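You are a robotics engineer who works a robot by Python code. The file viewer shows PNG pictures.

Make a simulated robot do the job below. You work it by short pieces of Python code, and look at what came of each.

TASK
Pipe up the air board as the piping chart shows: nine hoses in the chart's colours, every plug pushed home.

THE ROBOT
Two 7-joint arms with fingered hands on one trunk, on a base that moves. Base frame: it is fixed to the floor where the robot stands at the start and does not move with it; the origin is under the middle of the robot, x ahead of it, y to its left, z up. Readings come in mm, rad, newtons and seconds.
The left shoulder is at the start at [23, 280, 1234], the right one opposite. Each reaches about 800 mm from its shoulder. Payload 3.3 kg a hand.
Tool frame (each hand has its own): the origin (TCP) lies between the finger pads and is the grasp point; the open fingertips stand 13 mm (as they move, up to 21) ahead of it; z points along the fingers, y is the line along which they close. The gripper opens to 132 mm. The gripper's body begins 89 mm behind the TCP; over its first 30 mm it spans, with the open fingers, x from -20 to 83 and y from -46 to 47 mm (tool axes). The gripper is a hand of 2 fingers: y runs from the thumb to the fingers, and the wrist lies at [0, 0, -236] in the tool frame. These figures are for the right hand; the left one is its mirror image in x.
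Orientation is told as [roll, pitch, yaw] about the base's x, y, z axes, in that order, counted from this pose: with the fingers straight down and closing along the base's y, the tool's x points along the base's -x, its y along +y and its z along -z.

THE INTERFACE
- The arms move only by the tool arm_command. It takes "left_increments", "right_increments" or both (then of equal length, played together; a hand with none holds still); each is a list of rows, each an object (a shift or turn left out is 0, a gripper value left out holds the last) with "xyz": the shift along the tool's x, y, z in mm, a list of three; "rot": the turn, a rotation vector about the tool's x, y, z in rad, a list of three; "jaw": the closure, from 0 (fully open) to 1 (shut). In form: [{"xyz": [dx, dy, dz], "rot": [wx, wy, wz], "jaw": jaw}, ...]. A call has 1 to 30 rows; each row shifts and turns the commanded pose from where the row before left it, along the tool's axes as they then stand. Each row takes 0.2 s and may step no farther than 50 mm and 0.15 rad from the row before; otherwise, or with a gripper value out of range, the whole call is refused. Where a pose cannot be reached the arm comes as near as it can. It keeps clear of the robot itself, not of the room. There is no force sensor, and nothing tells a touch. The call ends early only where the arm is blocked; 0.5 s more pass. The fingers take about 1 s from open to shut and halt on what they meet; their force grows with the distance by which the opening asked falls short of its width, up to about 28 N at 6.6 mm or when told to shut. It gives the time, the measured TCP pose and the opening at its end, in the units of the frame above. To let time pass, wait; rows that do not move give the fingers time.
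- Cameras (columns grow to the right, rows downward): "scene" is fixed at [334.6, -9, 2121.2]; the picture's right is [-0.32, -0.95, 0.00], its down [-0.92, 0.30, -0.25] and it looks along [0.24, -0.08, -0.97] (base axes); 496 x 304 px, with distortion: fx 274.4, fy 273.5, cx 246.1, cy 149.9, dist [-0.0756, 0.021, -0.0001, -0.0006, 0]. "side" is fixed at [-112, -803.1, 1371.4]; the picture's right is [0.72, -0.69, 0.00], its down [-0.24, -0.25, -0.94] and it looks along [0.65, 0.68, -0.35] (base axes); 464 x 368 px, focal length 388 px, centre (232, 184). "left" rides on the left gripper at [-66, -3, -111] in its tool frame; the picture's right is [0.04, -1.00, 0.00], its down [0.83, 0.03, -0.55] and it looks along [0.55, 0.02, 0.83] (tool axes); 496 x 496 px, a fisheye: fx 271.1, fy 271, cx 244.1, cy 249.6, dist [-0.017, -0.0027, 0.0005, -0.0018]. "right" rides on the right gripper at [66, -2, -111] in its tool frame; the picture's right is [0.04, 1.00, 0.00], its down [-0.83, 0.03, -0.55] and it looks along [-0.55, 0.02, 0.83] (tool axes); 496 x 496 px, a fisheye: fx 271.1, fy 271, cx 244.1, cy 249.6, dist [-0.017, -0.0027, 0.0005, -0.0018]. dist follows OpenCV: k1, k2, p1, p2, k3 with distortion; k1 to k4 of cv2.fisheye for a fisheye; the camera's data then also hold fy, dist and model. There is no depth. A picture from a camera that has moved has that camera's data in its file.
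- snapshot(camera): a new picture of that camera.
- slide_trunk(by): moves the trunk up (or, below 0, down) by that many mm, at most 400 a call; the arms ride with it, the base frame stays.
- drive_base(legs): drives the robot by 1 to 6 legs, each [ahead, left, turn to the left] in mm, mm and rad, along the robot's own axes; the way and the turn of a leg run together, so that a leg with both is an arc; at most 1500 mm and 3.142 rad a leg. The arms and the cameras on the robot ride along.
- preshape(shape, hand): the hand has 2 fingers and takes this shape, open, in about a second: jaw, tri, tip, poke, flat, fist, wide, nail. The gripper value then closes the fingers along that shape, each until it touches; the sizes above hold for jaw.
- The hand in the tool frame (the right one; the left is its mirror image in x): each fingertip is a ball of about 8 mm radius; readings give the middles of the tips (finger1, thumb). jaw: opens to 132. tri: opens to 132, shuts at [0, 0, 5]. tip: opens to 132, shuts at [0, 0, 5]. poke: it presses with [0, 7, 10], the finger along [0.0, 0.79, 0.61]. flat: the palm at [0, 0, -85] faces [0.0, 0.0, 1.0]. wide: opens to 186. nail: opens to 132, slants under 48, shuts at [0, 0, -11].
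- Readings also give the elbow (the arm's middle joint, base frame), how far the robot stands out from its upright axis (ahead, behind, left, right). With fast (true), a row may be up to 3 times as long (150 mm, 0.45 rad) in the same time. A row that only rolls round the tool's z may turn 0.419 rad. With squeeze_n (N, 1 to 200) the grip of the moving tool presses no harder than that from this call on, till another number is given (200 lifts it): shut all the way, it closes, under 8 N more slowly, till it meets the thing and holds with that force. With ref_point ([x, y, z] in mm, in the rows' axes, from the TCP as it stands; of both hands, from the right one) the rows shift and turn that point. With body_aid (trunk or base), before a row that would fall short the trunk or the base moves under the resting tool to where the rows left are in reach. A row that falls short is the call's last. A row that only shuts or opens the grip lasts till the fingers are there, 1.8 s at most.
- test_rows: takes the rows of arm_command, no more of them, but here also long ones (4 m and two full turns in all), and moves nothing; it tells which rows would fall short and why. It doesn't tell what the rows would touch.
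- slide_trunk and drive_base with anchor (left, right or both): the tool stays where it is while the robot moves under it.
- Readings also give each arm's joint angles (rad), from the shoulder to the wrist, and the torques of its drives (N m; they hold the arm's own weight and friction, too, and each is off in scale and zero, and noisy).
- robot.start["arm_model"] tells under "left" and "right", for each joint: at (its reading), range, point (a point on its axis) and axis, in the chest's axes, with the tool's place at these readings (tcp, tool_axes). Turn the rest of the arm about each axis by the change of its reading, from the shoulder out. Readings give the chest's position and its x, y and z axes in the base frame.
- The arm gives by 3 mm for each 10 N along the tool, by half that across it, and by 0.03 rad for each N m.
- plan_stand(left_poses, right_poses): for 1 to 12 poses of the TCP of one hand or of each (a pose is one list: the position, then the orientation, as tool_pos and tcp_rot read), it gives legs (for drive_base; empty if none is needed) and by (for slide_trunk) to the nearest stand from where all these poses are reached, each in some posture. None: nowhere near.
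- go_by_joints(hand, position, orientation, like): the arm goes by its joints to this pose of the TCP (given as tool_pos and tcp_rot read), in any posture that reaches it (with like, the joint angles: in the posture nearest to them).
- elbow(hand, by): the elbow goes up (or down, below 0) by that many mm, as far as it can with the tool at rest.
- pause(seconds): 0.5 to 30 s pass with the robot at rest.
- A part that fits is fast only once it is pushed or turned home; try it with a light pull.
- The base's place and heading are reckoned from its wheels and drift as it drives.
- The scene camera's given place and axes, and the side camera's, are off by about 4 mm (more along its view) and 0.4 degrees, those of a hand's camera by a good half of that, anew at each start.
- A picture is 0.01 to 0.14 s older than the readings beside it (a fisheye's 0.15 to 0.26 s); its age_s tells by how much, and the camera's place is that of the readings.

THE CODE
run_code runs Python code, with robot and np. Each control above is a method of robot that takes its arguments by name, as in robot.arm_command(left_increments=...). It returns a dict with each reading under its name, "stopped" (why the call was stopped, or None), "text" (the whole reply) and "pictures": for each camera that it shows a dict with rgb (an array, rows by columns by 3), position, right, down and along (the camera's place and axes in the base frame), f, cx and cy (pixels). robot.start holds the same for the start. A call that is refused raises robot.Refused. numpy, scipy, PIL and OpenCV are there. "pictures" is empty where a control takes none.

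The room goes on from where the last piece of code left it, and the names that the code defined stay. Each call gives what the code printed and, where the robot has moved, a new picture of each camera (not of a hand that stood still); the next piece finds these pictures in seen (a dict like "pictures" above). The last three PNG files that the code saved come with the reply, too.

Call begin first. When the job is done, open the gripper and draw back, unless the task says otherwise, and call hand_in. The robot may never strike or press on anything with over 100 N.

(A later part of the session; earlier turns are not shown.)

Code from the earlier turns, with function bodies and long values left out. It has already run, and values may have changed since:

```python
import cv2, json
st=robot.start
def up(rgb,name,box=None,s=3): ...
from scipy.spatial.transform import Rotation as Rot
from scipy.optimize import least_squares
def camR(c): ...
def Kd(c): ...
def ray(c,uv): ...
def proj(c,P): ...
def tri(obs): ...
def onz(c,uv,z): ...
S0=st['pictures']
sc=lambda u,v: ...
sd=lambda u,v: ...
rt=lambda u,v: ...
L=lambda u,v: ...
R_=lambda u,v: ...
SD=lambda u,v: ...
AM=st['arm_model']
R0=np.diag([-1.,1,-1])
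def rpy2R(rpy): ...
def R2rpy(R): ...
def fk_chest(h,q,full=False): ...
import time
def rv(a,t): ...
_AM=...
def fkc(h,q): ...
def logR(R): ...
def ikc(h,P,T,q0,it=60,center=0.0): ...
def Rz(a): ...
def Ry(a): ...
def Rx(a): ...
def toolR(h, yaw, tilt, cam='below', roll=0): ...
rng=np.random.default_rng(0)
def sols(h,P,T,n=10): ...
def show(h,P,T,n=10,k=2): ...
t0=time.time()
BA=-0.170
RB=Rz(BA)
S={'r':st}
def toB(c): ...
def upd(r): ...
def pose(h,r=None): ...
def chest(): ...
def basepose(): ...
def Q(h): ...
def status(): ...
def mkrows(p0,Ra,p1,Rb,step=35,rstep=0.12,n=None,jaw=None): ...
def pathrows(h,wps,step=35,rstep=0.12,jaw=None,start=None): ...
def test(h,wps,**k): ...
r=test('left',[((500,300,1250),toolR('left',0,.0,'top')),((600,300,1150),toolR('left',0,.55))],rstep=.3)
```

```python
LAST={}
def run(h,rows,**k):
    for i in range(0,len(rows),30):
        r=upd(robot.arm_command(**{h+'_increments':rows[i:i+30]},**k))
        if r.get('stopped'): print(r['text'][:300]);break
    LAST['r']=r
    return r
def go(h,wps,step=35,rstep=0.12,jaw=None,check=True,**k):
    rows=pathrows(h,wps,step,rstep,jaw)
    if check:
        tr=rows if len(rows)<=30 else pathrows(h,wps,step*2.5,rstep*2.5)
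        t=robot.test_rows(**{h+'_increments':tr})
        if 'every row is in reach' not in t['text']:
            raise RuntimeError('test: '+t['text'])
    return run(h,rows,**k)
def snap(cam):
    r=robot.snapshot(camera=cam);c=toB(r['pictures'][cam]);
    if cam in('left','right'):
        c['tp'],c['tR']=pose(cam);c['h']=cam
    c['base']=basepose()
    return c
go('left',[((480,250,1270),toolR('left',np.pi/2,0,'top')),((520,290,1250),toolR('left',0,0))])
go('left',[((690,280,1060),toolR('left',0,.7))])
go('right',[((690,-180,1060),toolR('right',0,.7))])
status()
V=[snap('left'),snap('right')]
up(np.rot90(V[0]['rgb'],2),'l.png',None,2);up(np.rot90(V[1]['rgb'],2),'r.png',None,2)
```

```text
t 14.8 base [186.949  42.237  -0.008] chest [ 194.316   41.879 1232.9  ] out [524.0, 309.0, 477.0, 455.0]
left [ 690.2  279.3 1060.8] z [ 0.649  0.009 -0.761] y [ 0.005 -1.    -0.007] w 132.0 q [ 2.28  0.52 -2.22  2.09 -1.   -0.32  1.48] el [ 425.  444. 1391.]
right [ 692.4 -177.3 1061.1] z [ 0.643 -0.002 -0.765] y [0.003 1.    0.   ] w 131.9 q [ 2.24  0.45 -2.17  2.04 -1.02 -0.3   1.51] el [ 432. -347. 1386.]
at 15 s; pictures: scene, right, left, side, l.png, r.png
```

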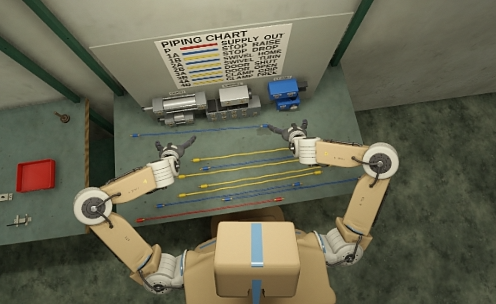

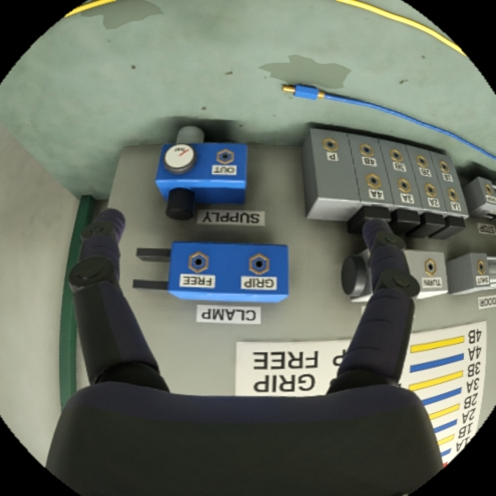

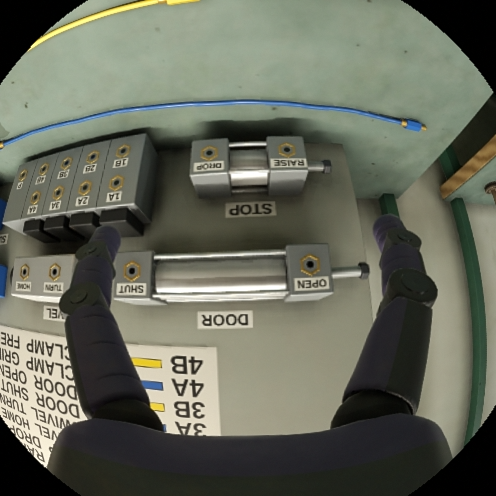

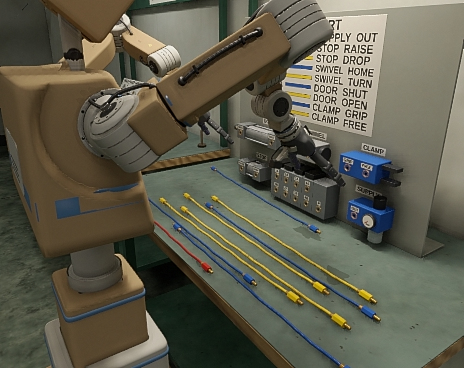

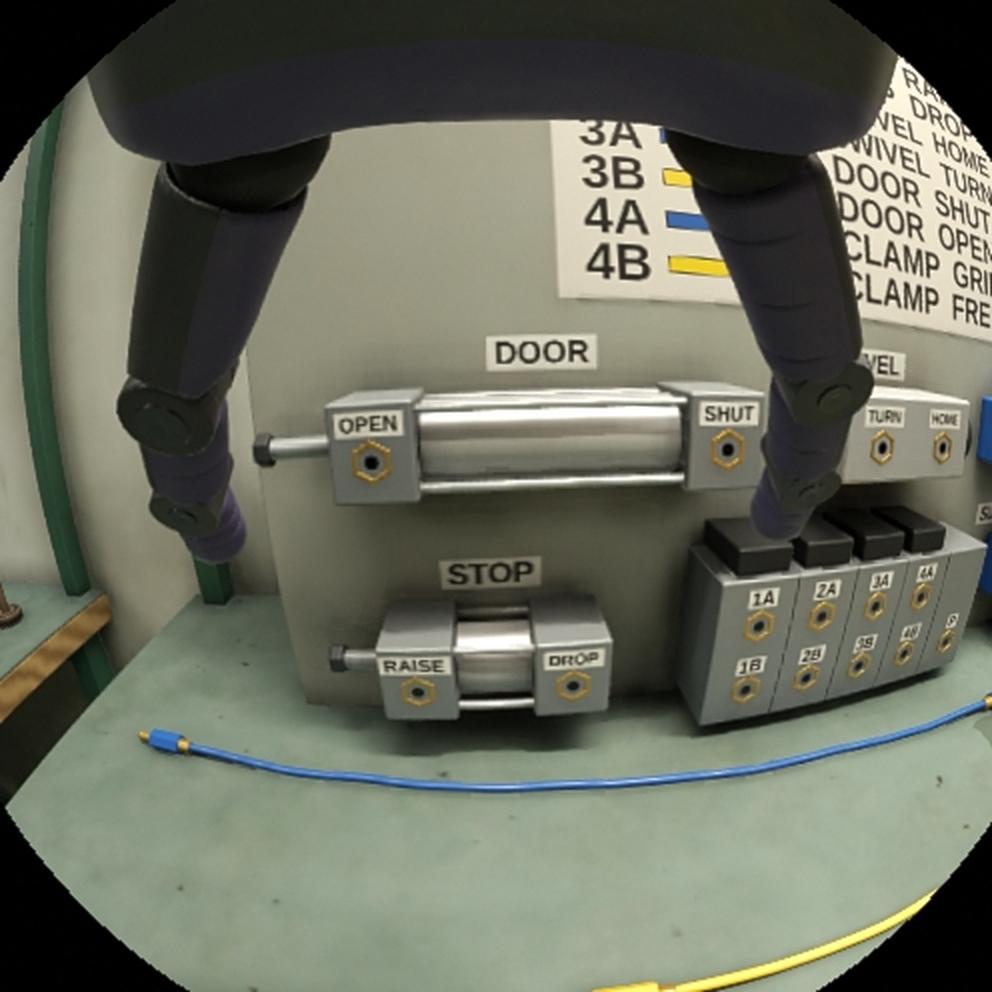

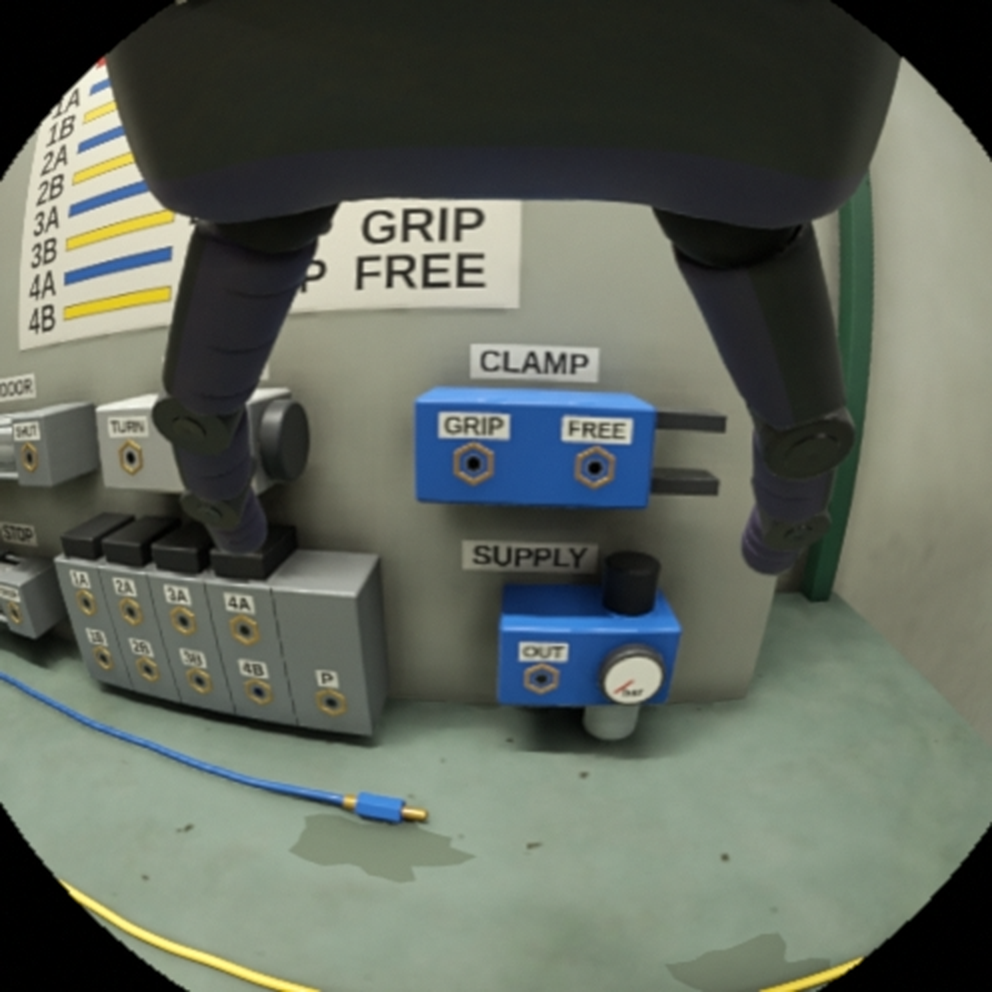

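```python
def look(h,P,T):
    go(h,[(P,T)]);c=snap(h);V.append(c);return c
look('right',(760,-180,960),toolR('right',0,.55))
look('right',(740,-120,1080),toolR('right',0.3,.6))
look('right',(730,-20,1000),toolR('right',0.1,.7))
look('right',(750,0,950),toolR('right',0.35,.5))
look('right',(720,-100,1000),toolR('right',0,.6,roll=0.4))
look('right',(700,-200,1000),toolR('right',-0.3,.6,roll=-0.2))
go('right',[((620,-250,1080),toolR('right',0,.6))])
look('left',(760,280,960),toolR('left',0,.55))
look('left',(740,200,1080),toolR('left',-0.3,.6))
look('left',(730,100,1000),toolR('left',-0.1,.7))
look('left',(750,80,950),toolR('left',-0.35,.5))
look('left',(720,180,1000),toolR('left',0,.6,roll=-0.4))
look('left',(700,300,1000),toolR('left',0.3,.6,roll=0.2))
status()
def sheet(ims,name,cols=3,s=1):
    h,w=ims[0].shape[:2];rows=(len(ims)+cols-1)//cols
    o=np.zeros((rows*h,cols*w,3),np.uint8)
    for i,m in enumerate(ims): o[i//cols*h:i//cols*h+m.shape[0],i%cols*w:i%cols*w+m.shape[1]]=m
    up(o,name,None,s)
sheet([np.rot90(c['rgb'],2) for c in V[2:8]],'r.png');sheet([np.rot90(c['rgb'],2) for c in V[8:14]],'l.png')
```

```text
t 34.5 base [186.949  42.237  -0.008] chest [ 193.697   40.758 1233.3  ] out [548.0, 309.0, 389.0, 548.0]
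left [ 699.4  298.1 1000.5] z [ 0.493  0.325 -0.807] y [ 0.29  -0.936 -0.2  ] w 132.0 q [ 2.03  0.24 -2.16  1.74 -1.31 -0.22  1.69] el [ 479.  365. 1340.]
right [ 620.5 -255.2 1084.1] z [ 0.565  0.002 -0.825] y [0.002 1.    0.004] w 132.0 q [ 2.37  0.82 -2.08  2.29 -1.2  -0.14  1.41] el [ 369. -438. 1381.]
at 34 s; pictures: scene, right, left, side, r.png, l.png
```

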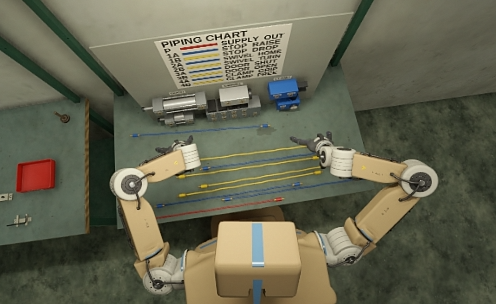

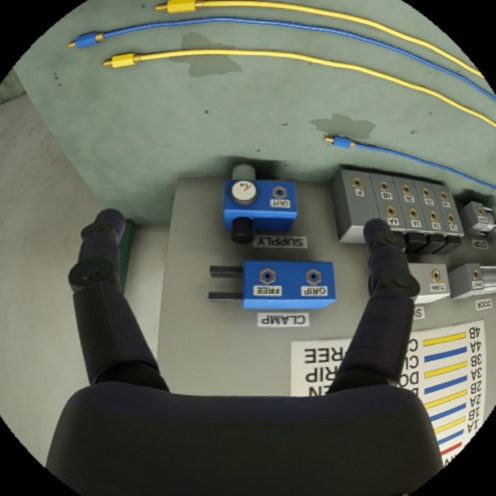

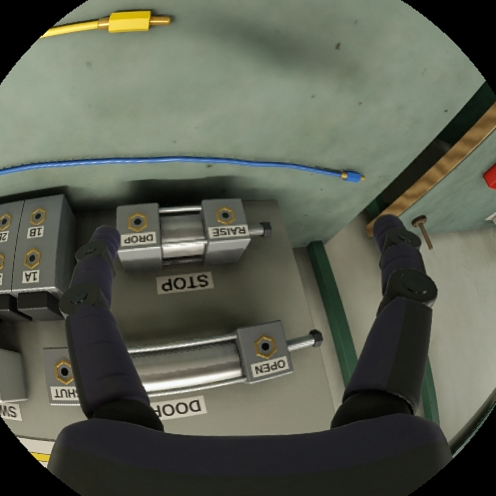

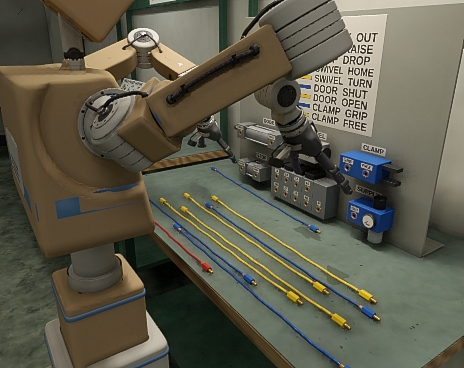

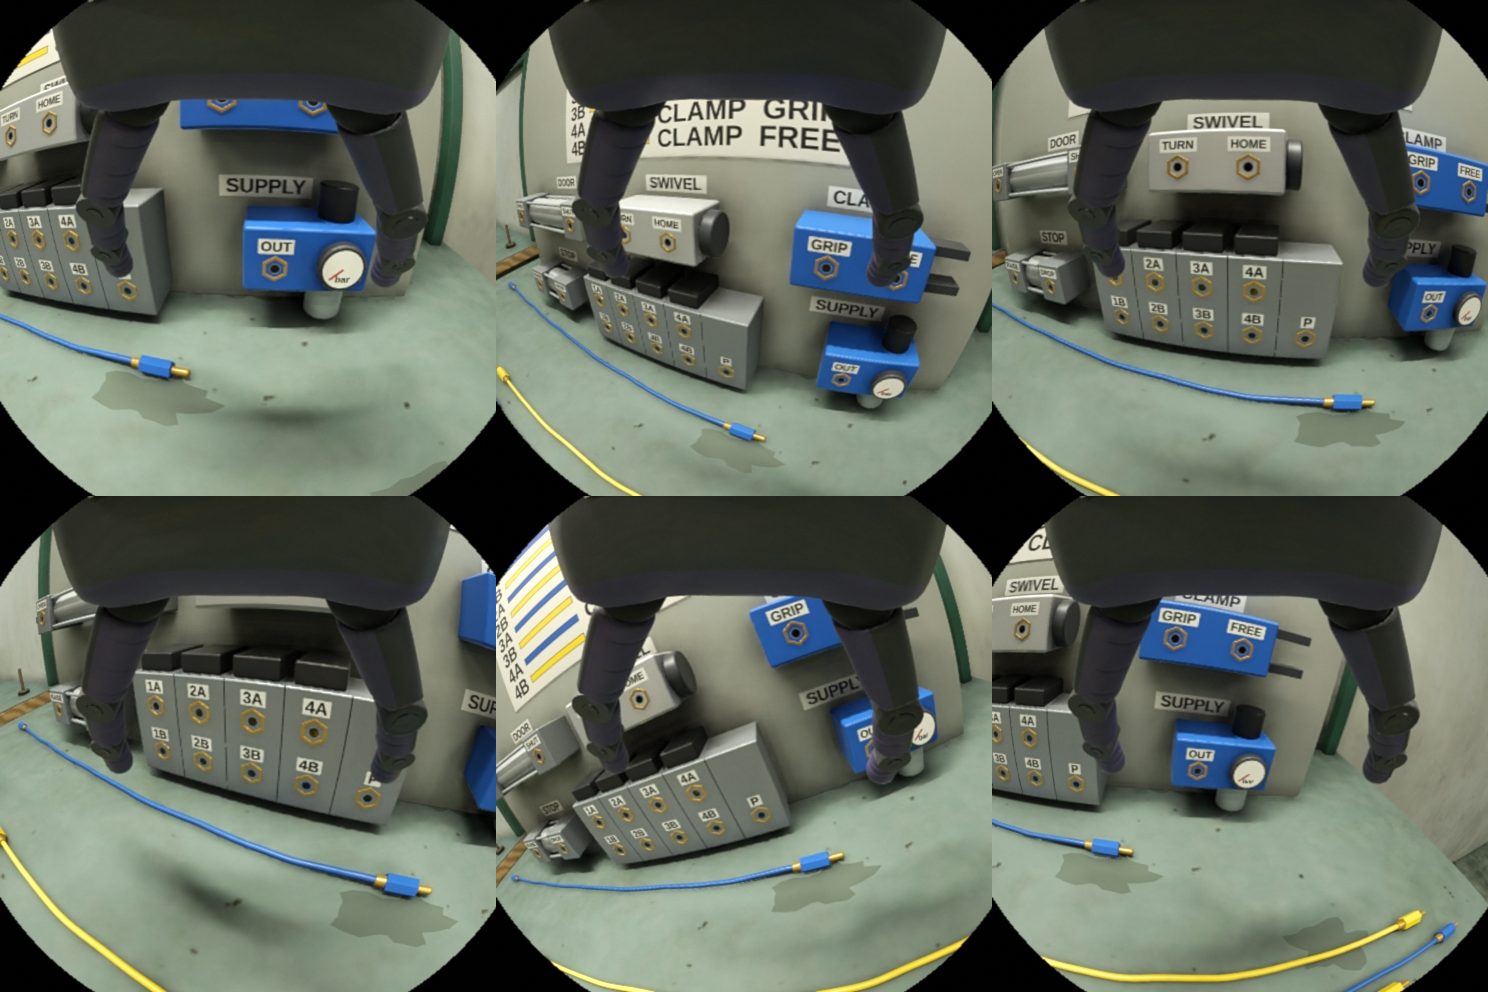

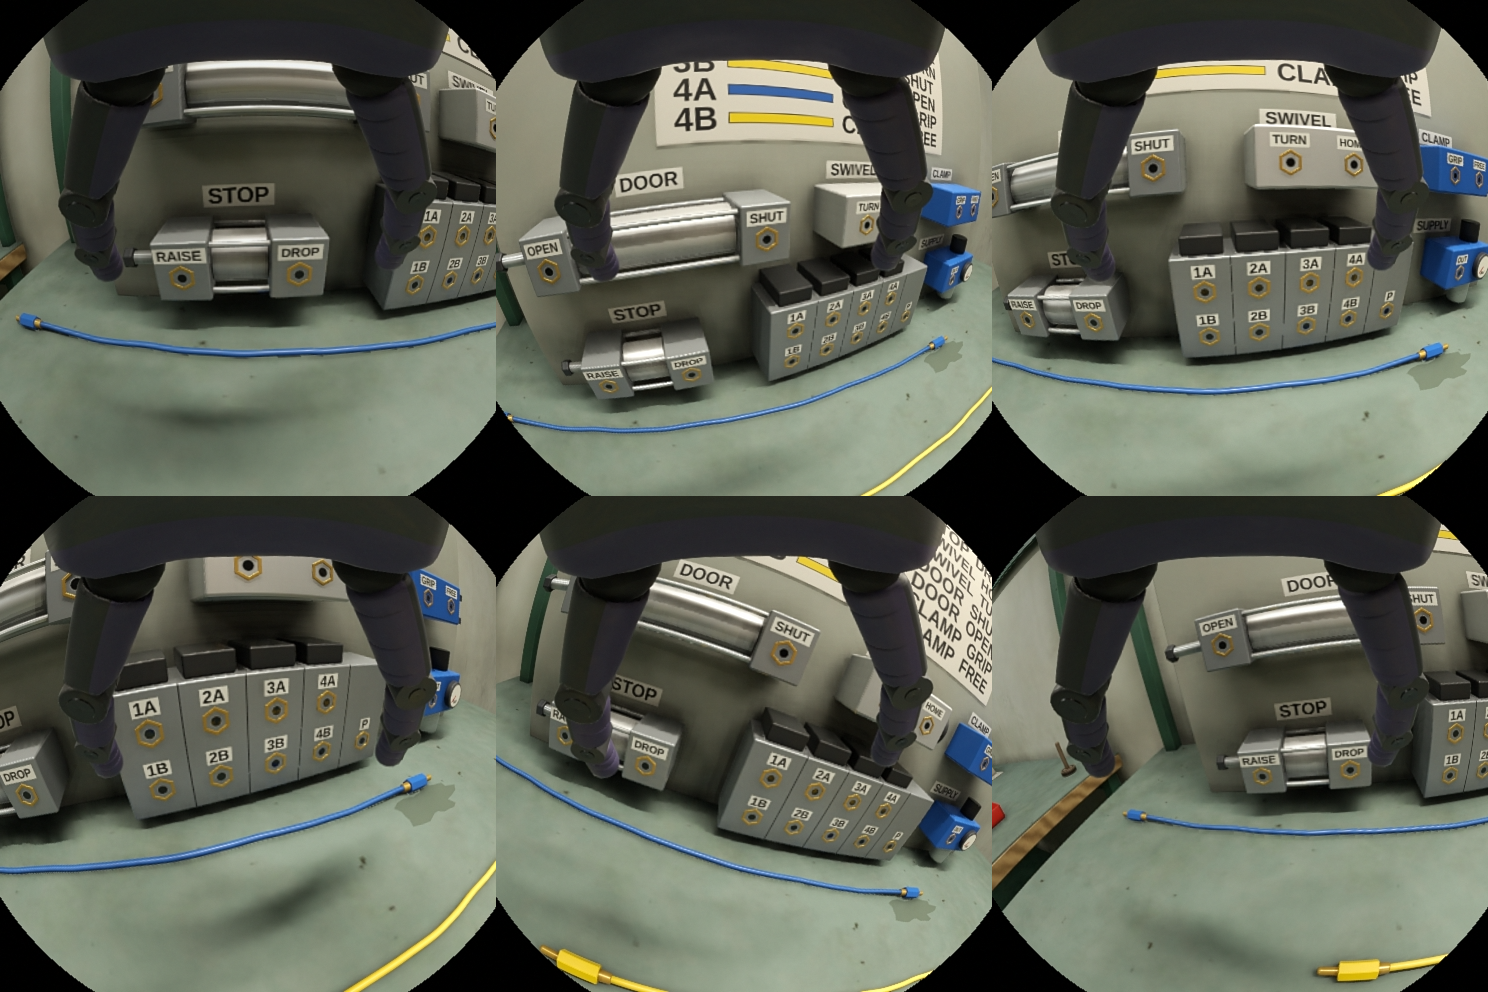

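```python
def rect(c,O,ex,ey,w,h,res=0.25,interp=cv2.INTER_CUBIC):
    nx,ny=int(w/res)+1,int(h/res)+1
    a=(np.arange(nx)-(nx-1)/2)*res;b=(np.arange(ny)-(ny-1)/2)*res
    G=np.array(O,float)+a[None,:,None]*np.array(ex,float)+b[:,None,None]*np.array(ey,float)
    uv=proj(c,G.reshape(-1,3)).reshape(ny,nx,2).astype(np.float32)
    return cv2.remap(np.ascontiguousarray(c['rgb']),uv[...,0],uv[...,1],interp)
def onx(c,uv,x):
    d=ray(c,uv);return c['position']+d*(x-c['position'][0])/d[0]
def r2(u,v,s=1): return (495-(u/s-(.5-.5/s)),495-(v/s-(.5-.5/s)))
PT={}
for n,(u,v) in dict(OPEN=(372,463),SHUT=(727,449),TURN=(882,448),RAISE=(417,692),DROP=(572,685)).items(): PT[n]=onx(V[0],r2(u,v,2),826)
for n,(u,v) in {'GRIP':(473,463),'FREE':(594,467),'OUT':(541,678),'P':(331,702),'4A':(243,630),'4B':(258,692)}.items(): PT[n]=onx(V[1],r2(u,v,2),826)
for n,(u,v) in {'HOME':(1248-992,166),'2A':(1154-992,282),'3A':(1201-992,287),'1B':(1121-992,317),'2B':(1160-992,324),'3B':(1203-992,330)}.items(): PT[n]=onx(V[4],r2(u,v),826)
PT['1A']=onx(V[0],r2(759,626,2),826)
for n in PT: print(n,PT[n].round(1))
names=list(PT)
ims=[rect(c,PT[n],(0,-1,0),(0,0,-1),36,36,0.5) for c in V for n in names]
sheet(ims,'p.png',len(names))
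```

```text
OPEN [ 826.   340.2 1047.3]
SHUT [ 826.   157.4 1048. ]
TURN [ 826.    44.8 1047.5]
RAISE [826.  330.5 909.1]
DROP [826.  239.1 909.6]
GRIP [ 826.  -159.9 1042.8]
FREE [ 826.  -219.  1042.9]
OUT [ 826.  -199.7  918.1]
P [826.  -71.  887.8]
4A [826.  -18.3 934.9]
4B [826.  -18.9 887. ]
HOME [ 826.   -10.3 1040.9]
2A [826.   77.4 933.6]
3A [826.   29.8 933.8]
1B [826.  125.1 885.4]
2B [826.   76.6 885.7]
3B [826.   30.  886.2]
1A [826.  121.9 937.6]
at 34 s; pictures: p.png
```

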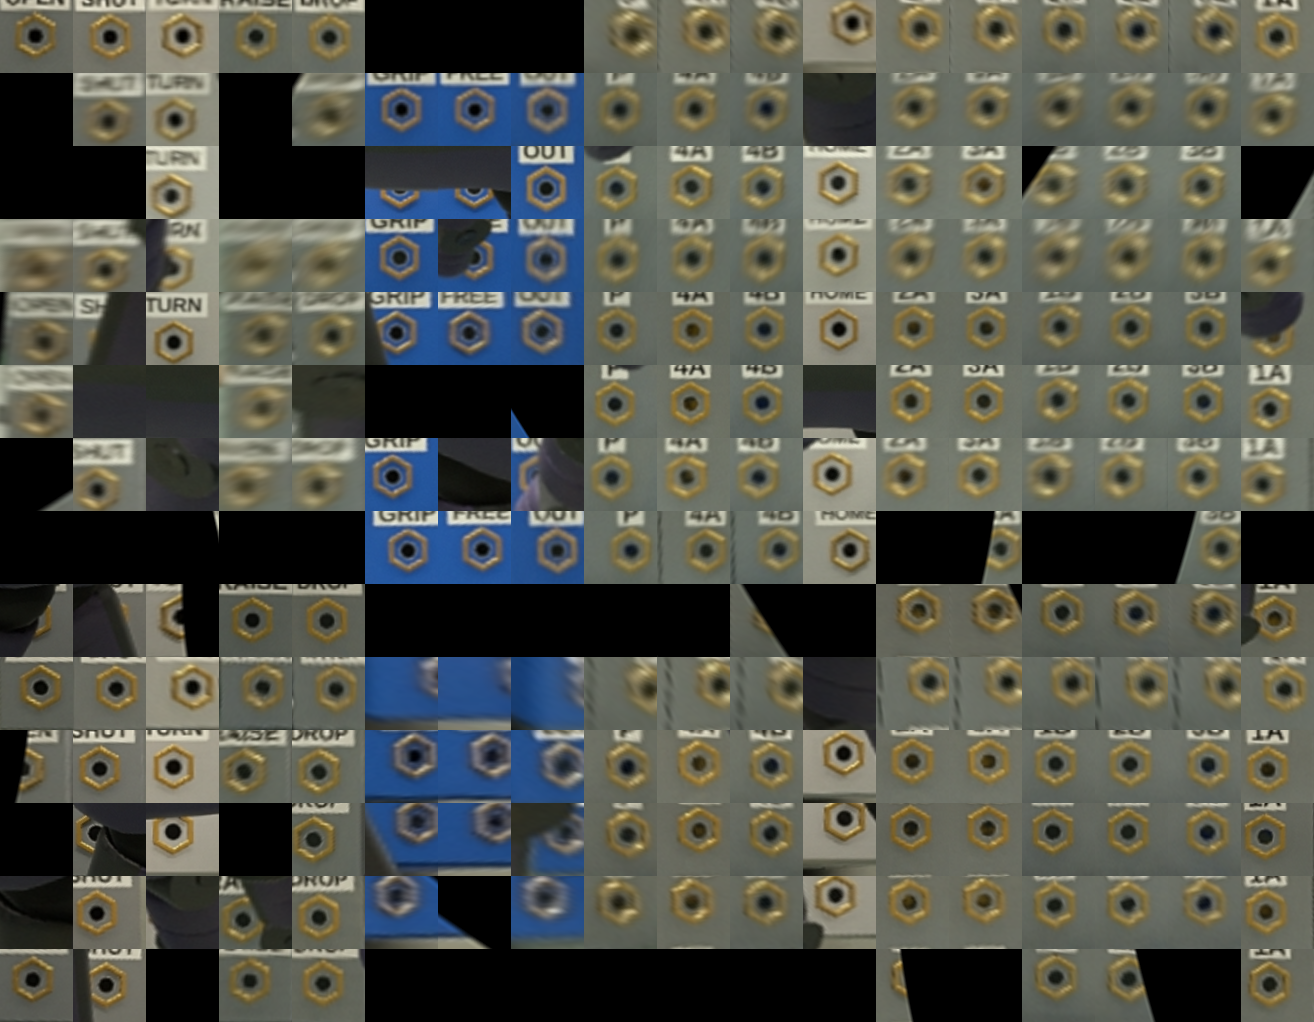

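```python
def findhole(c,P,sr=8,res=0.25):
    im=rect(c,P,(0,-1,0),(0,0,-1),2*sr+28,2*sr+28,res).astype(np.float32)
    g=im.max(2)*0.5+im.mean(2)*0.5
    n=int(12/res);yy,xx=np.mgrid[-n:n+1,-n:n+1]*res;rr=np.hypot(xx,yy)
    sig=lambda x:1/(1+np.exp(-x/0.5))
    t=sig(rr-3.4).astype(np.float32);m=(rr<6.0).astype(np.float32)
    t=(t-(t*m).sum()/m.sum())*m;t/=np.sqrt((t*t).sum())
    num=cv2.filter2D(g,-1,t);mu=cv2.filter2D(g,-1,m/m.sum());v=cv2.filter2D(g*g,-1,m/m.sum())-mu*mu
    ncc=num/np.sqrt(np.maximum(v,4)*m.sum())
    N=g.shape[0];c0=(N-1)//2;k=int(sr/res)
    sub=num[c0-k:c0+k+1,c0-k:c0+k+1]*np.clip(ncc[c0-k:c0+k+1,c0-k:c0+k+1],0,1)**2
    i,j=np.unravel_index(sub.argmax(),sub.shape);I,J=i+c0-k,j+c0-k
    f=lambda a,b,c_:np.clip(0.5*(a-c_)/min(a-2*b+c_,-1e-6),-2,2)
    di=f(*num[I-1:I+2,J]);dj=f(*num[I,J-1:J+2])
    Pw=np.array(P,float)+np.array([0,-(J+dj-c0)*res,-(I+di-c0)*res])
    ring=g[I-n:I+n+1,J-n:J+n+1][(rr>5)&(rr<11)]
    return proj(c,Pw),float(ncc[I,J]),float(np.percentile(ring,3)),Pw
OBS=[]
for i,c in enumerate(V):
    for n in names:
        d=PT[n]-c['position'];D=np.linalg.norm(d);cosv=d[0]/D
        uv=proj(c,PT[n])
        if not(12<uv[0]<484 and 12<uv[1]<484) or D/cosv>480: continue
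        uv,q,lo,Pw=findhole(c,PT[n])
        if q>0.85 and lo>70: OBS.append((i,n,uv,D/cosv))
print(len(OBS),[sum(o[0]==i for o in OBS) for i in range(len(V))],{n:sum(o[1]==n for o in OBS) for n in names})
CT={}
for h in ['left','right']:
    cs=[c for c in V if c['h']==h]
    t=np.array([c['tR'].T@(c['position']-c['tp']) for c in cs]);Rr=np.array([c['tR'].T@camR(c) for c in cs])
    print(h,t.mean(0),t.std(0),Rr.std(0).max());CT[h]=(t.mean(0),Rot.from_matrix(Rr).mean().as_matrix())
CT0=dict(CT)
def setcam(c,ct=None,dv=None):
    t,R=(ct or CT)[c['h']];d=dict(c);tp,tR=c['tp'],c['tR']
    if dv is not None: tp=tp+dv[:3];tR=Rot.from_rotvec(dv[3:]).as_matrix()@tR
    Rc=tR@R;d['position']=tp+tR@t;d['right'],d['down'],d['along']=Rc.T
    return d
def unpack(x):
    ct={h:(CT0[h][0]+x[6*k:6*k+3],Rot.from_rotvec(x[6*k+3:6*k+6]).as_matrix()@CT0[h][1]) for k,h in enumerate(['left','right'])}
    P={n:x[12+3*k:15+3*k] for k,n in enumerate(names)}
    dv=x[12+54:].reshape(-1,6);return ct,P,dv
def resid(x,sp=0.7,sr=0.003):
    ct,P,dv=unpack(x);out=[]
    for i,c in enumerate(V):
        o=[b for b in OBS if b[0]==i]
        if o: out.append(((proj(setcam(c,ct,dv[i]),np.array([P[b[1]] for b in o]))-np.array([b[2] for b in o]))/0.25).ravel())
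    out.append((x[:12].reshape(2,6)/np.array([2.5]*3+[.005]*3)).ravel())
    out.append((dv/np.array([sp]*3+[sr]*3)).ravel())
    out.append(np.array([(P[n]-PT[n])/20 for n in names]).ravel())
    return np.concatenate(out)
x0=np.r_[np.zeros(12),np.array([PT[n] for n in names]).ravel(),np.zeros(6*len(V))]
sol=least_squares(resid,x0,loss='soft_l1',x_scale='jac',max_nfev=40)
ct,P,dv=unpack(sol.x);e=resid(sol.x)[:2*len(OBS)]*0.25
print('rms px',e.std(),np.abs(e).max());print(sol.x[:12].reshape(2,6));print(dv*np.array([1,1,1,1e3,1e3,1e3]))
for n in names: print(n,P[n].round(1))
```

```text
100 [5, 5, 7, 3, 11, 9, 8, 7, 4, 5, 12, 10, 9, 5] {'OPEN': 3, 'SHUT': 4, 'TURN': 5, 'RAISE': 3, 'DROP': 7, 'GRIP': 4, 'FREE': 2, 'OUT': 5, 'P': 6, '4A': 8, '4B': 7, 'HOME': 7, '2A': 7, '3A': 7, '1B': 7, '2B': 5, '3B': 6, '1A': 7}
left [ -66.381   -3.005 -110.673] [0.804 0.595 1.097] 0.0016552429141412851
right [  65.862   -2.64  -110.882] [0.429 0.431 0.763] 0.001529188589219029
rms px 0.06345763886018552 0.16221804196661083
[[ 0.975 -0.329  2.25  -0.    -0.002  0.001]
 [ 0.251  0.588 -7.537 -0.002 -0.001  0.001]]
[[ -0.075   0.192   1.768   0.027   0.049   0.462]
 [ -0.129  -0.233   0.136  -1.213  -0.274  -0.159]
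 [  0.391   0.201   0.333   0.261  -1.633  -0.427]
 [  1.369   0.251  -0.214  -0.624  -0.279  -0.434]
 [ -0.2     0.248  -0.07   -0.143  -0.03   -1.832]
 [  0.117   0.058  -0.494  -0.905   0.028  -0.2  ]
 [ -0.466  -1.223   0.164   1.096  -0.37   -1.029]
 [ -0.76    0.51   -0.106   9.978   2.505   8.743]
 [ -0.091   0.017   0.401   0.205  -0.619  -0.358]
 [  1.342   4.08   -4.734   0.566   1.153  11.874]
 [ -0.283  -0.426   1.275  -0.502  -0.799   1.91 ]
 [  0.528   0.005  -0.65   -0.748  -0.288  -0.543]
 [  0.088  -2.432   0.098   8.9    -1.125  -7.448]
 [ -0.696  -0.207  -0.528 -10.318   0.74   -1.377]]
OPEN [ 820.8  340.1 1047.1]
SHUT [ 823.1  161.2 1046.9]
TURN [ 823.5   50.7 1047.2]
RAISE [821.1 330.1 911.7]
DROP [822.9 240.6 910.7]
GRIP [ 823.8 -159.1 1047.2]
FREE [ 822.6 -218.8 1047.4]
OUT [ 822.9 -199.1  921.4]
P [823.  -69.3 891.3]
4A [823.2 -17.3 939.2]
4B [823.  -17.5 891.2]
HOME [ 823.4   -9.3 1047.3]
2A [823.2  78.5 938.9]
3A [823.2  30.5 939. ]
1B [823.2 126.6 890.7]
2B [823.1  78.5 890.9]
3B [823.2  30.5 891. ]
1A [823.2 126.7 938.8]
at 34 s; pictures: none, as the robot has not moved
```

```python
CT=ct;PT={n:P[n].copy() for n in names}
VA=[setcam(c,CT,dv[i]) for i,c in enumerate(V)]
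def zoom(c,P,fov=60,res=0.15,upv=(0,0,1),asp=1.0):
    d=np.array(P,float)-c['position'];d/=np.linalg.norm(d)
    ex=np.cross(d,upv);ex/=np.linalg.norm(ex);ey=np.cross(d,ex)
    return rect(c,P,ex,ey,fov,fov*asp,res),(np.array(P,float),ex,ey,res)
Pp,e=tri([(VA[2],r2(157,367)),(VA[4],r2(1347-992,402)),(VA[5],r2(402,885-496))]);print(Pp,e)
Z=[zoom(VA[i],Pp,80,0.15,asp=.5) for i in (2,4,5,6,7,1)]
sheet([z[0] for z in Z],'p.png',2)
Py,e=tri([(VA[12],r2(578-496,967-496)),(VA[13],r2(1358-992,970-496))]);print(Py,e)
Z2=[zoom(VA[i],Py,80,0.15,asp=.5) for i in (12,13)]
sheet([z[0] for z in Z2],'p2.png',2)
```

```text
[ 767.441 -110.707  859.31 ] [0.42620160506860294, 0.30644941188662694, 0.32169255928004237]
[646.908 237.321 860.082] [0.2180622746208679, 0.19652701100468978]
at 34 s; pictures: p.png, p2.png
```

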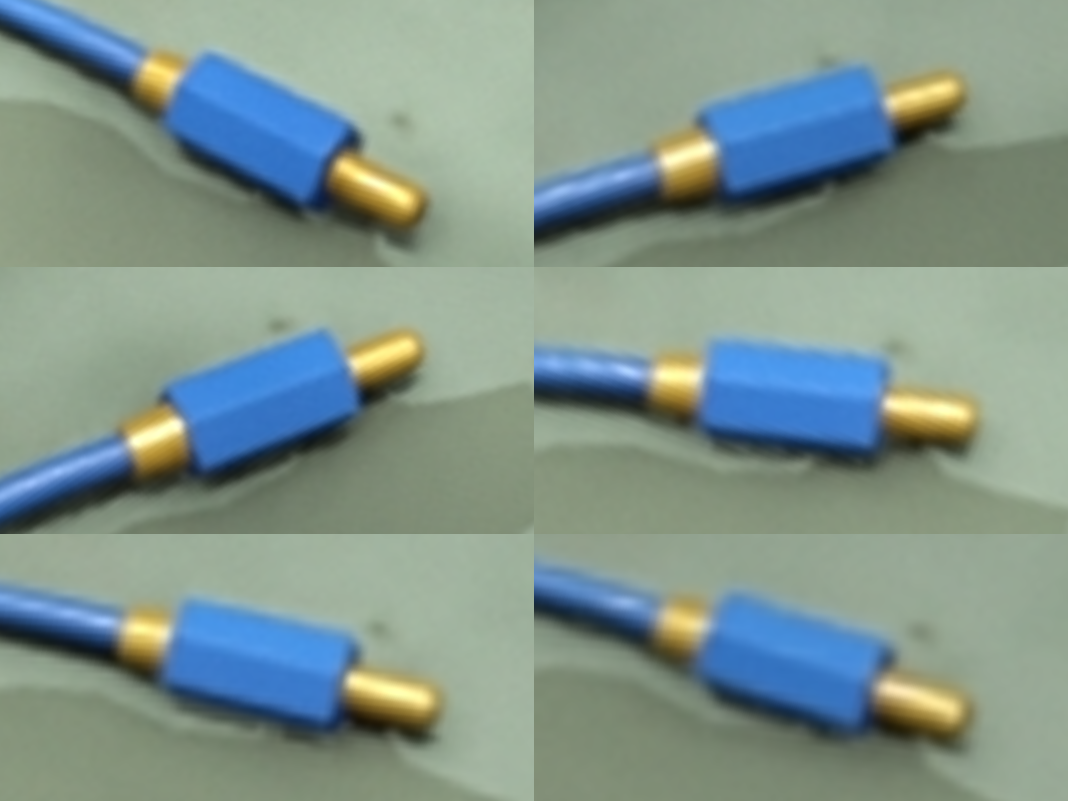

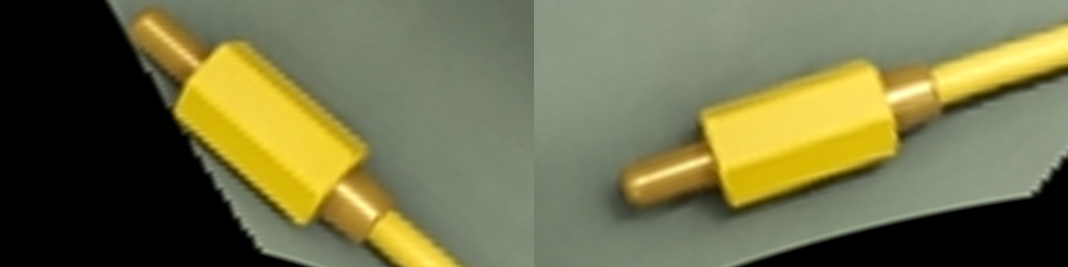

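```python
go('left',[((620,190,1080),toolR('left',-np.pi/2*0.8,.6))])
go('right',[((640,0,1080),toolR('right',0.3,.5))],jaw=0.88)
upd(robot.pause(seconds=1))
a=snap('left');b=snap('right');print(S['r']['right_gripper_width'],S['r']['right_fingertips'])
go('right',[((640,0,1080),toolR('right',1.2,.2))],jaw=0.88)
upd(robot.pause(seconds=1))
a2=snap('left');b2=snap('right')
status()
sheet([np.rot90(c['rgb'],2) for c in (a,b,a2,b2)],'p.png',2,1.5)
```

```text
16.6 [[0.6, 16.0, 5.5], [-0.2, -16.7, 3.8]]
t 44.6 base [186.949  42.237  -0.008] chest [ 194.482   41.501 1233.7  ] out [518.0, 309.0, 535.0, 341.0]
left [ 620.9  193.  1079.6] z [ 0.172 -0.537 -0.826] y [-0.951 -0.308  0.002] w 132.0 q [ 2.18  0.76 -2.03  1.9  -0.75  0.41  0.09] el [ 411.  501. 1350.]
right [ 637.8   -1.8 1077.1] z [ 0.068  0.187 -0.98 ] y [-0.931  0.365  0.005] w 16.6 q [ 2.22 -0.02 -2.1   1.31 -0.96  0.71  0.26] el [ 451. -215. 1393.]
at 45 s; pictures: scene, right, left, side, p.png
```

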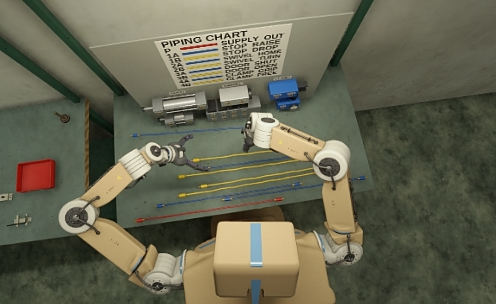

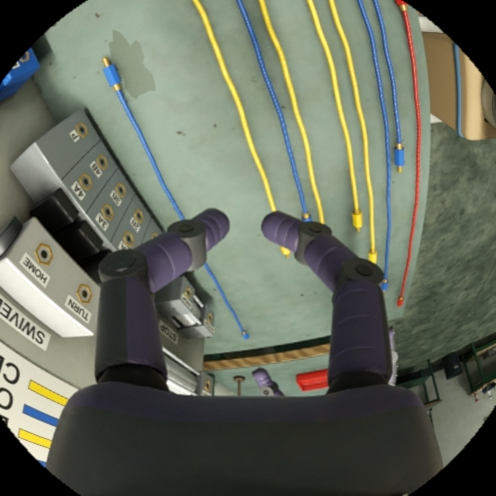

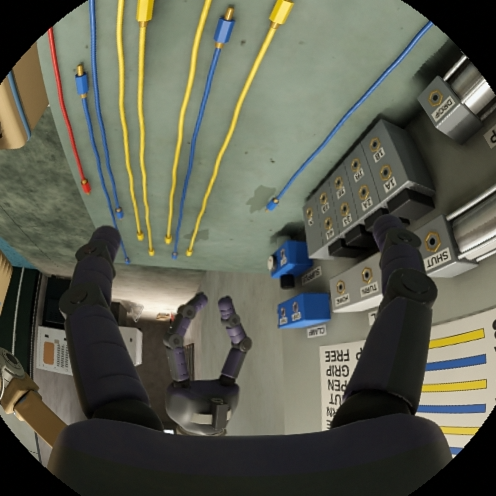

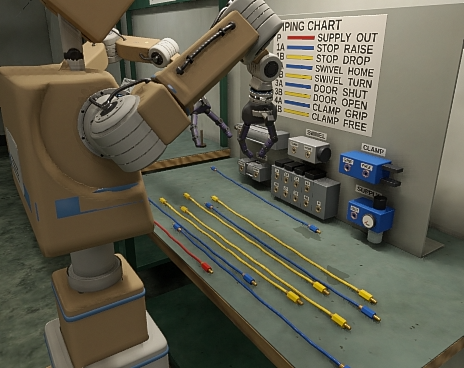

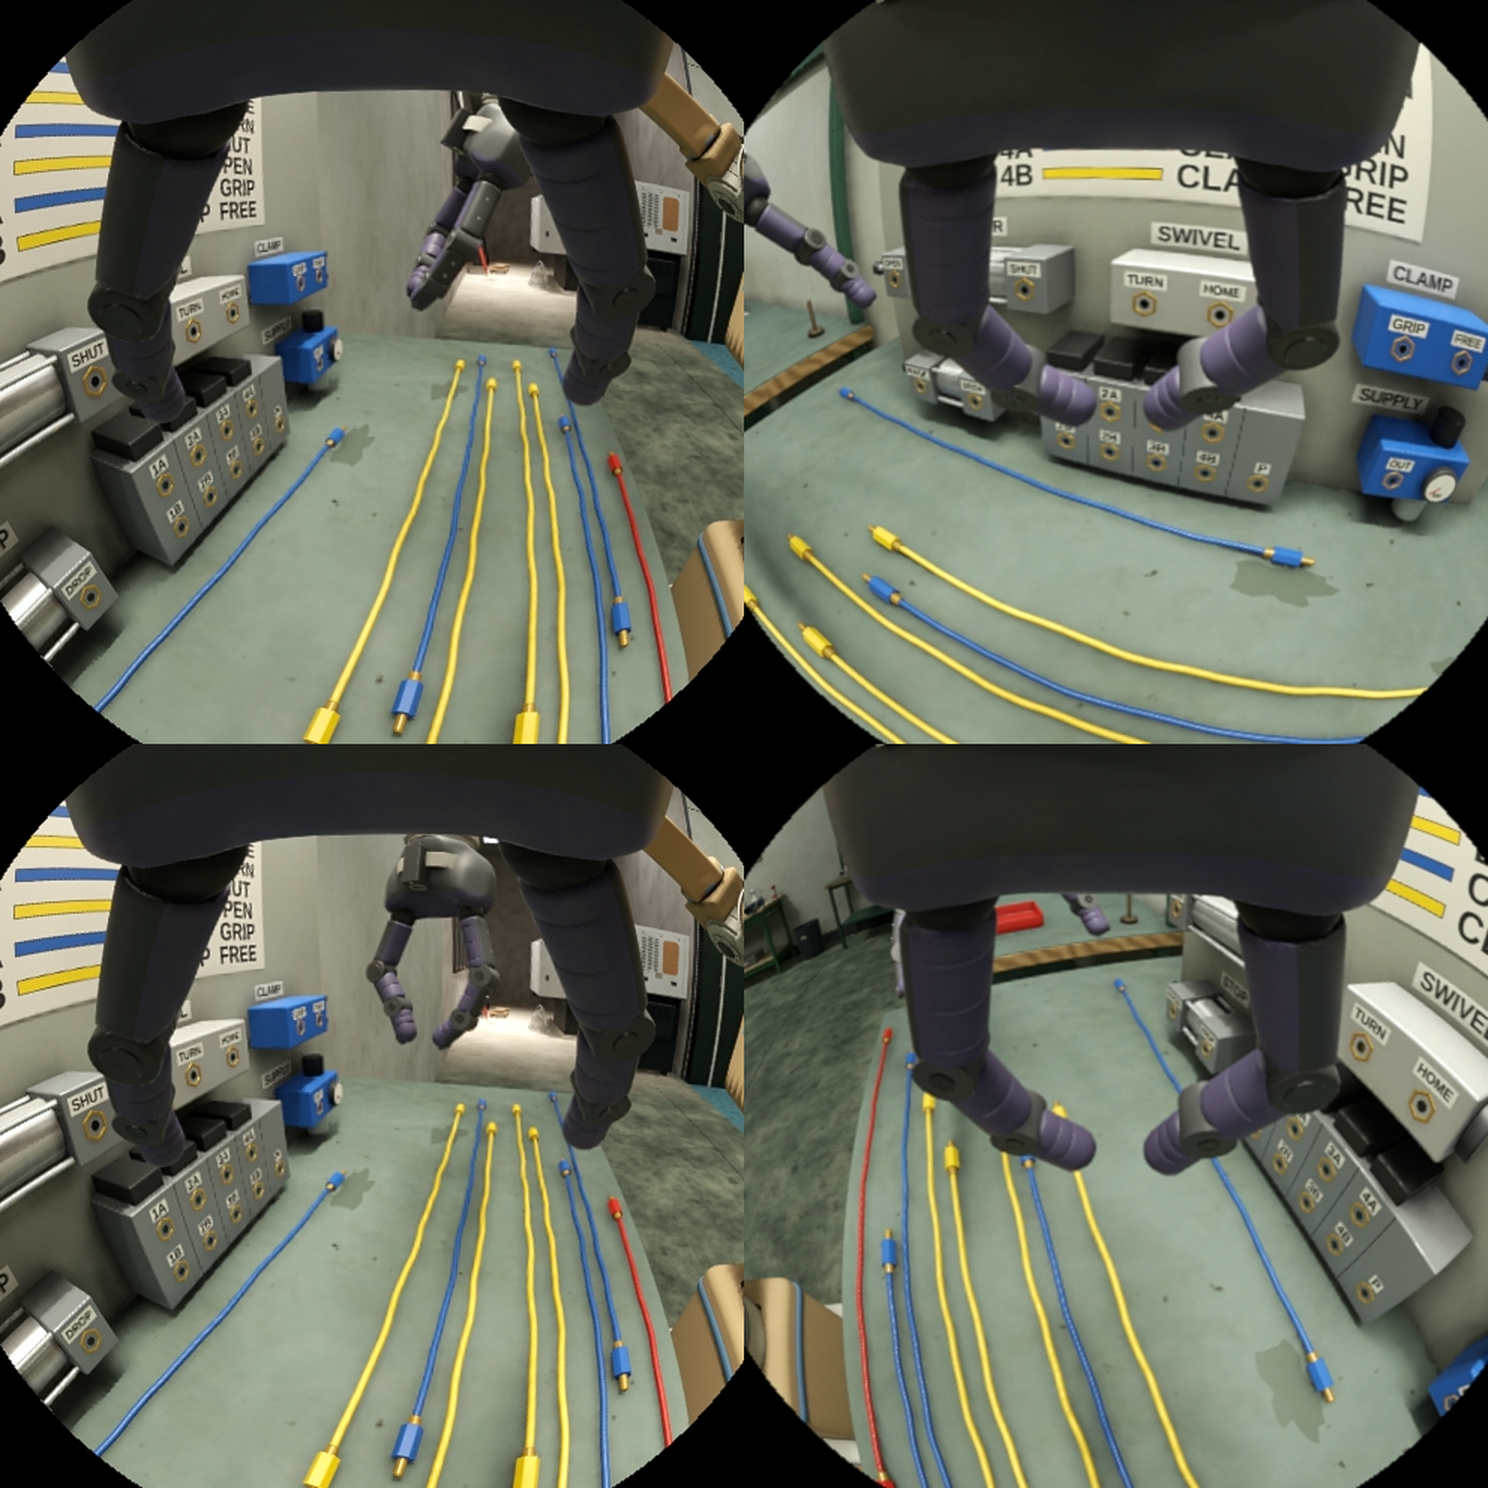

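```python
sB=toB(S0['scene'])
PL={'B1':((180,542),(700,503)),'Y1':((425,640),(955,572)),'B2':((461,674),(990,600)),'Y2':((366,706),(903,630)),'Y3':((454,745),(991,656)),'Y4':((368,781),(910,690)),'B3':((279,823),(827,737)),'B4':((547,797),(1087,712)),'R':((200,880),(752,797))}
for k,(l,r_) in PL.items(): print(k,onz(sB,(90+l[0]/4-.5,l[1]/4-.5),860).round(0),onz(sB,(90+r_[0]/4-.5,r_[1]/4-.5),860).round(0))
seeds=[np.array(x) for x in [[2.2,.45,-2.17,2.0,-1.,-.3,1.5],[1.74,.62,-2.33,1.47,-1.34,-.16,2.42],[1.83,-.31,-2.23,2.07,-1.24,.25,-2.5],[2.18,.76,-2.03,1.9,-.75,.41,.09],[.75,.11,-.08,1.28,-.91,-1.41,-.61],[1.5,.5,-1.5,1.5,-1,0,2.5]]]
def best(h,P,T,seeds=seeds):
    b=(-1,None)
    for s in seeds:
        q,e,m,pts=ikc(h,np.array(P,float),T,s,it=30,center=.5)
        if e<2 and m>b[0]: b=(m,q)
    return b
t0=time.time()
for yaw,ys in [(-np.pi/2,[-200,-300,-400,-500,-600,-700]),(np.pi/2,[-300,-200,-100,0,100,200])]:
  for dz in [-370,-470]:
    print('yaw',yaw,'dz',dz,ys)
    for x in [200,300,400,500]:
        print(x,['%5.2f'%best('right',(x,y,dz),toolR('right',yaw,.6),seeds[1:4])[0] for y in ys])
print(time.time()-t0)
```

```text
B1 [816. 525. 860.] [ 769. -110.  860.]
Y1 [649. 240. 860.] [ 636. -399.  860.]
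B2 [602. 202. 860.] [ 596. -434.  860.]
Y2 [580. 316. 860.] [ 576. -321.  860.]
Y3 [520. 220. 860.] [ 529. -419.  860.]
Y4 [493. 322. 860.] [ 503. -314.  860.]
B3 [460. 428. 860.] [ 464. -207.  860.]
B4 [445. 122. 860.] [ 445. -517.  860.]
R [409. 523. 860.] [ 410. -109.  860.]
yaw -1.5707963267948966 dz -370 [-200, -300, -400, -500, -600, -700]
200 [' 0.02', ' 0.16', ' 0.00', '-1.00', '-1.00', ' 0.30']
300 [' 0.07', ' 0.10', '-1.00', ' 0.09', ' 0.10', ' 0.26']
400 [' 0.01', ' 0.09', ' 0.12', ' 0.12', ' 0.16', ' 0.33']
500 ['-1.00', '-1.00', '-1.00', '-1.00', '-1.00', '-1.00']
yaw -1.5707963267948966 dz -470 [-200, -300, -400, -500, -600, -700]
200 [' 0.02', ' 0.06', ' 0.00', ' 0.03', ' 0.35', ' 0.70']
300 ['-1.00', '-1.00', '-1.00', ' 0.15', ' 0.31', ' 0.57']
400 ['-1.00', ' 0.05', ' 0.12', ' 0.20', ' 0.37', '-1.00']
500 ['-1.00', '-1.00', '-1.00', '-1.00', '-1.00', '-1.00']
yaw 1.5707963267948966 dz -370 [-300, -200, -100, 0, 100, 200]
200 [' 0.29', ' 0.13', ' 0.12', ' 0.27', ' 0.43', ' 0.10']
300 [' 0.62', ' 0.48', ' 0.47', ' 0.61', ' 0.46', ' 0.11']
400 [' 0.59', ' 0.66', ' 0.71', ' 0.69', ' 0.36', '-1.00']
500 [' 0.40', ' 0.60', ' 0.66', ' 0.38', '-1.00', '-1.00']
yaw 1.5707963267948966 dz -470 [-300, -200, -100, 0, 100, 200]
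200 [' 0.59', ' 0.45', ' 0.45', ' 0.58', ' 0.48', ' 0.14']
300 [' 0.79', ' 0.77', ' 0.77', ' 0.76', ' 0.43', ' 0.03']
400 [' 0.70', ' 0.76', ' 0.77', ' 0.59', ' 0.22', '-1.00']
500 ['-1.00', ' 0.25', ' 0.26', '-1.00', '-1.00', '-1.00']
6.814362525939941
at 45 s; pictures: none, as the robot has not moved
```

```python
def pnp(c,sr=7,verbose=False,skip=(),maxd=520,pts=None):
    c0=setcam(c);cc=c0;pts=pts or PT
    for it in range(2):
        ob=[]
        for n in pts:
            if n in skip: continue
            d=pts[n]-cc['position'];D=np.linalg.norm(d);cosv=d[0]/D
            uv=proj(cc,pts[n])
            if not(12<uv[0]<484 and 12<uv[1]<484) or cosv<=0 or D/cosv>maxd: continue
            uv,q,lo,Pw=findhole(cc,pts[n],sr if it==0 else 3)
            if q>0.85 and lo>65: ob.append((n,uv))
        if not ob: return c0,np.zeros(6),[]
        f=lambda x:np.r_[((proj(setcam(c,CT,x),np.array([pts[n] for n,_ in ob]))-np.array([u for _,u in ob]))/0.15).ravel(),x[:3]/np.array([2,3,1.5]),x[3:]/0.006]
        s=least_squares(f,np.zeros(6),loss='soft_l1',x_scale=[1,1,1,.005,.005,.005])
        cc=setcam(c,CT,s.x)
    if verbose: print('pnp',[n for n,_ in ob],'dp',s.x[:3].round(2),'dr',(s.x[3:]*1e3).round(1),'rms %.2f'%(s.fun[:-6].std()*.15))
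    return cc,s.x,ob
go('left',[((560,330,1100),toolR('left',-.5,.6))])
tgt=(np.array([740,-60,980.]),toolR('right',0,.6))
go('right',[tgt],jaw=0.8)
def perr(h,tgt):
    p,R=pose(h);return (p-tgt[0]).round(1),(logR(R@tgt[1].T)*1e3).round(1)
for i in range(3):
    c=snap('right');print(S['r']['time_s'],perr('right',tgt),c['age_s']);pnp(c,verbose=True)
    upd(robot.pause(seconds=0.5))
t=robot.test_rows(right_increments=[{'xyz':[0,0,0]}]);print(t['text']);p,R=pose('right');print([RB@(p+R@np.array(f)) for f in S['r']['right_fingertips']])
for d in [(0,3,0),(0,-3,0),(0,0,3),(0,0,-3),(0,0,0),(0,0,0)]:
    run('right',[{'xyz':list(map(float,tgt[1].T@np.array(d)))}]);upd(robot.pause(seconds=0.5))
    c=snap('right');cc,x,ob=pnp(c);print(d,perr('right',tgt),(c['tp']+x[:3]-tgt[0]).round(2),(logR(Rot.from_rotvec(x[3:]).as_matrix()@c['tR']@tgt[1].T)*1e3).round(1))
```

```text
49.9 (array([0.8, 2.9, 1.3]), array([ 0.8, -6. ,  1.6])) 0.197
pnp ['SHUT', 'FREE', 'OUT', 'P', '4B', 'HOME', '2A', '1B', '2B', '3B', '1A'] dp [-1.39  0.42  0.55] dr [-3.6  3.9  9.2] rms 0.09
50.4 (array([0.8, 2.6, 1.1]), array([ 0., -6.,  5.])) 0.205
pnp ['SHUT', 'FREE', 'OUT', 'P', '4B', 'HOME', '2A', '1B', '2B', '3B', '1A'] dp [-1.17  0.12  0.07] dr [-3.  -4.4 -3.5] rms 0.10
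51.0 (array([0.8, 2.9, 0.9]), array([ 0., -6.,  5.])) 0.212
pnp ['SHUT', 'FREE', 'OUT', 'P', '4B', 'HOME', '2A', '1B', '2B', '3B', '1A'] dp [-1.35  0.02  0.34] dr [-3.5 -3.8 -2.7] rms 0.10
every row is in reach
right fingertips at the last pose, as now bent (base frame): [[727.0, -163.0, 978.0], [720.0, -204.0, 979.0]]
[array([ 724.773, -160.922,  976.96 ]), array([ 718.46 , -202.449,  977.858])]
(0, 3, 0) (array([-0.4,  6. ,  2. ]), array([ 0., -6.,  5.])) [-0.81  5.58  1.48] [ -3.1 -10.    2.7]
(0, -3, 0) (array([0.6, 2.2, 1.2]), array([ 0., -6.,  5.])) [-0.01  1.88  1.57] [-2.8 -9.8  3.8]
(0, 0, 3) (array([0.2, 1.4, 4.9]), array([ 0., -6.,  5.])) [0.11 1.24 4.75] [ -3.2 -10.    2.8]
(0, 0, -3) (array([0.2, 1.4, 0.5]), array([ 0., -6.,  5.])) [-0.76  1.78  1.3 ] [ -3.4 -10.4   2.7]
(0, 0, 0) (array([0.2, 1.4, 0.5]), array([ 0., -6.,  5.])) [-0.7   1.74  1.39] [ -3.3 -10.1   2.5]
(0, 0, 0) (array([0.2, 1.4, 0.5]), array([ 0., -6.,  5.])) [-0.7   1.76  1.39] [-3.3 -9.9  2.5]
at 57 s; pictures: scene, right, left, side
```

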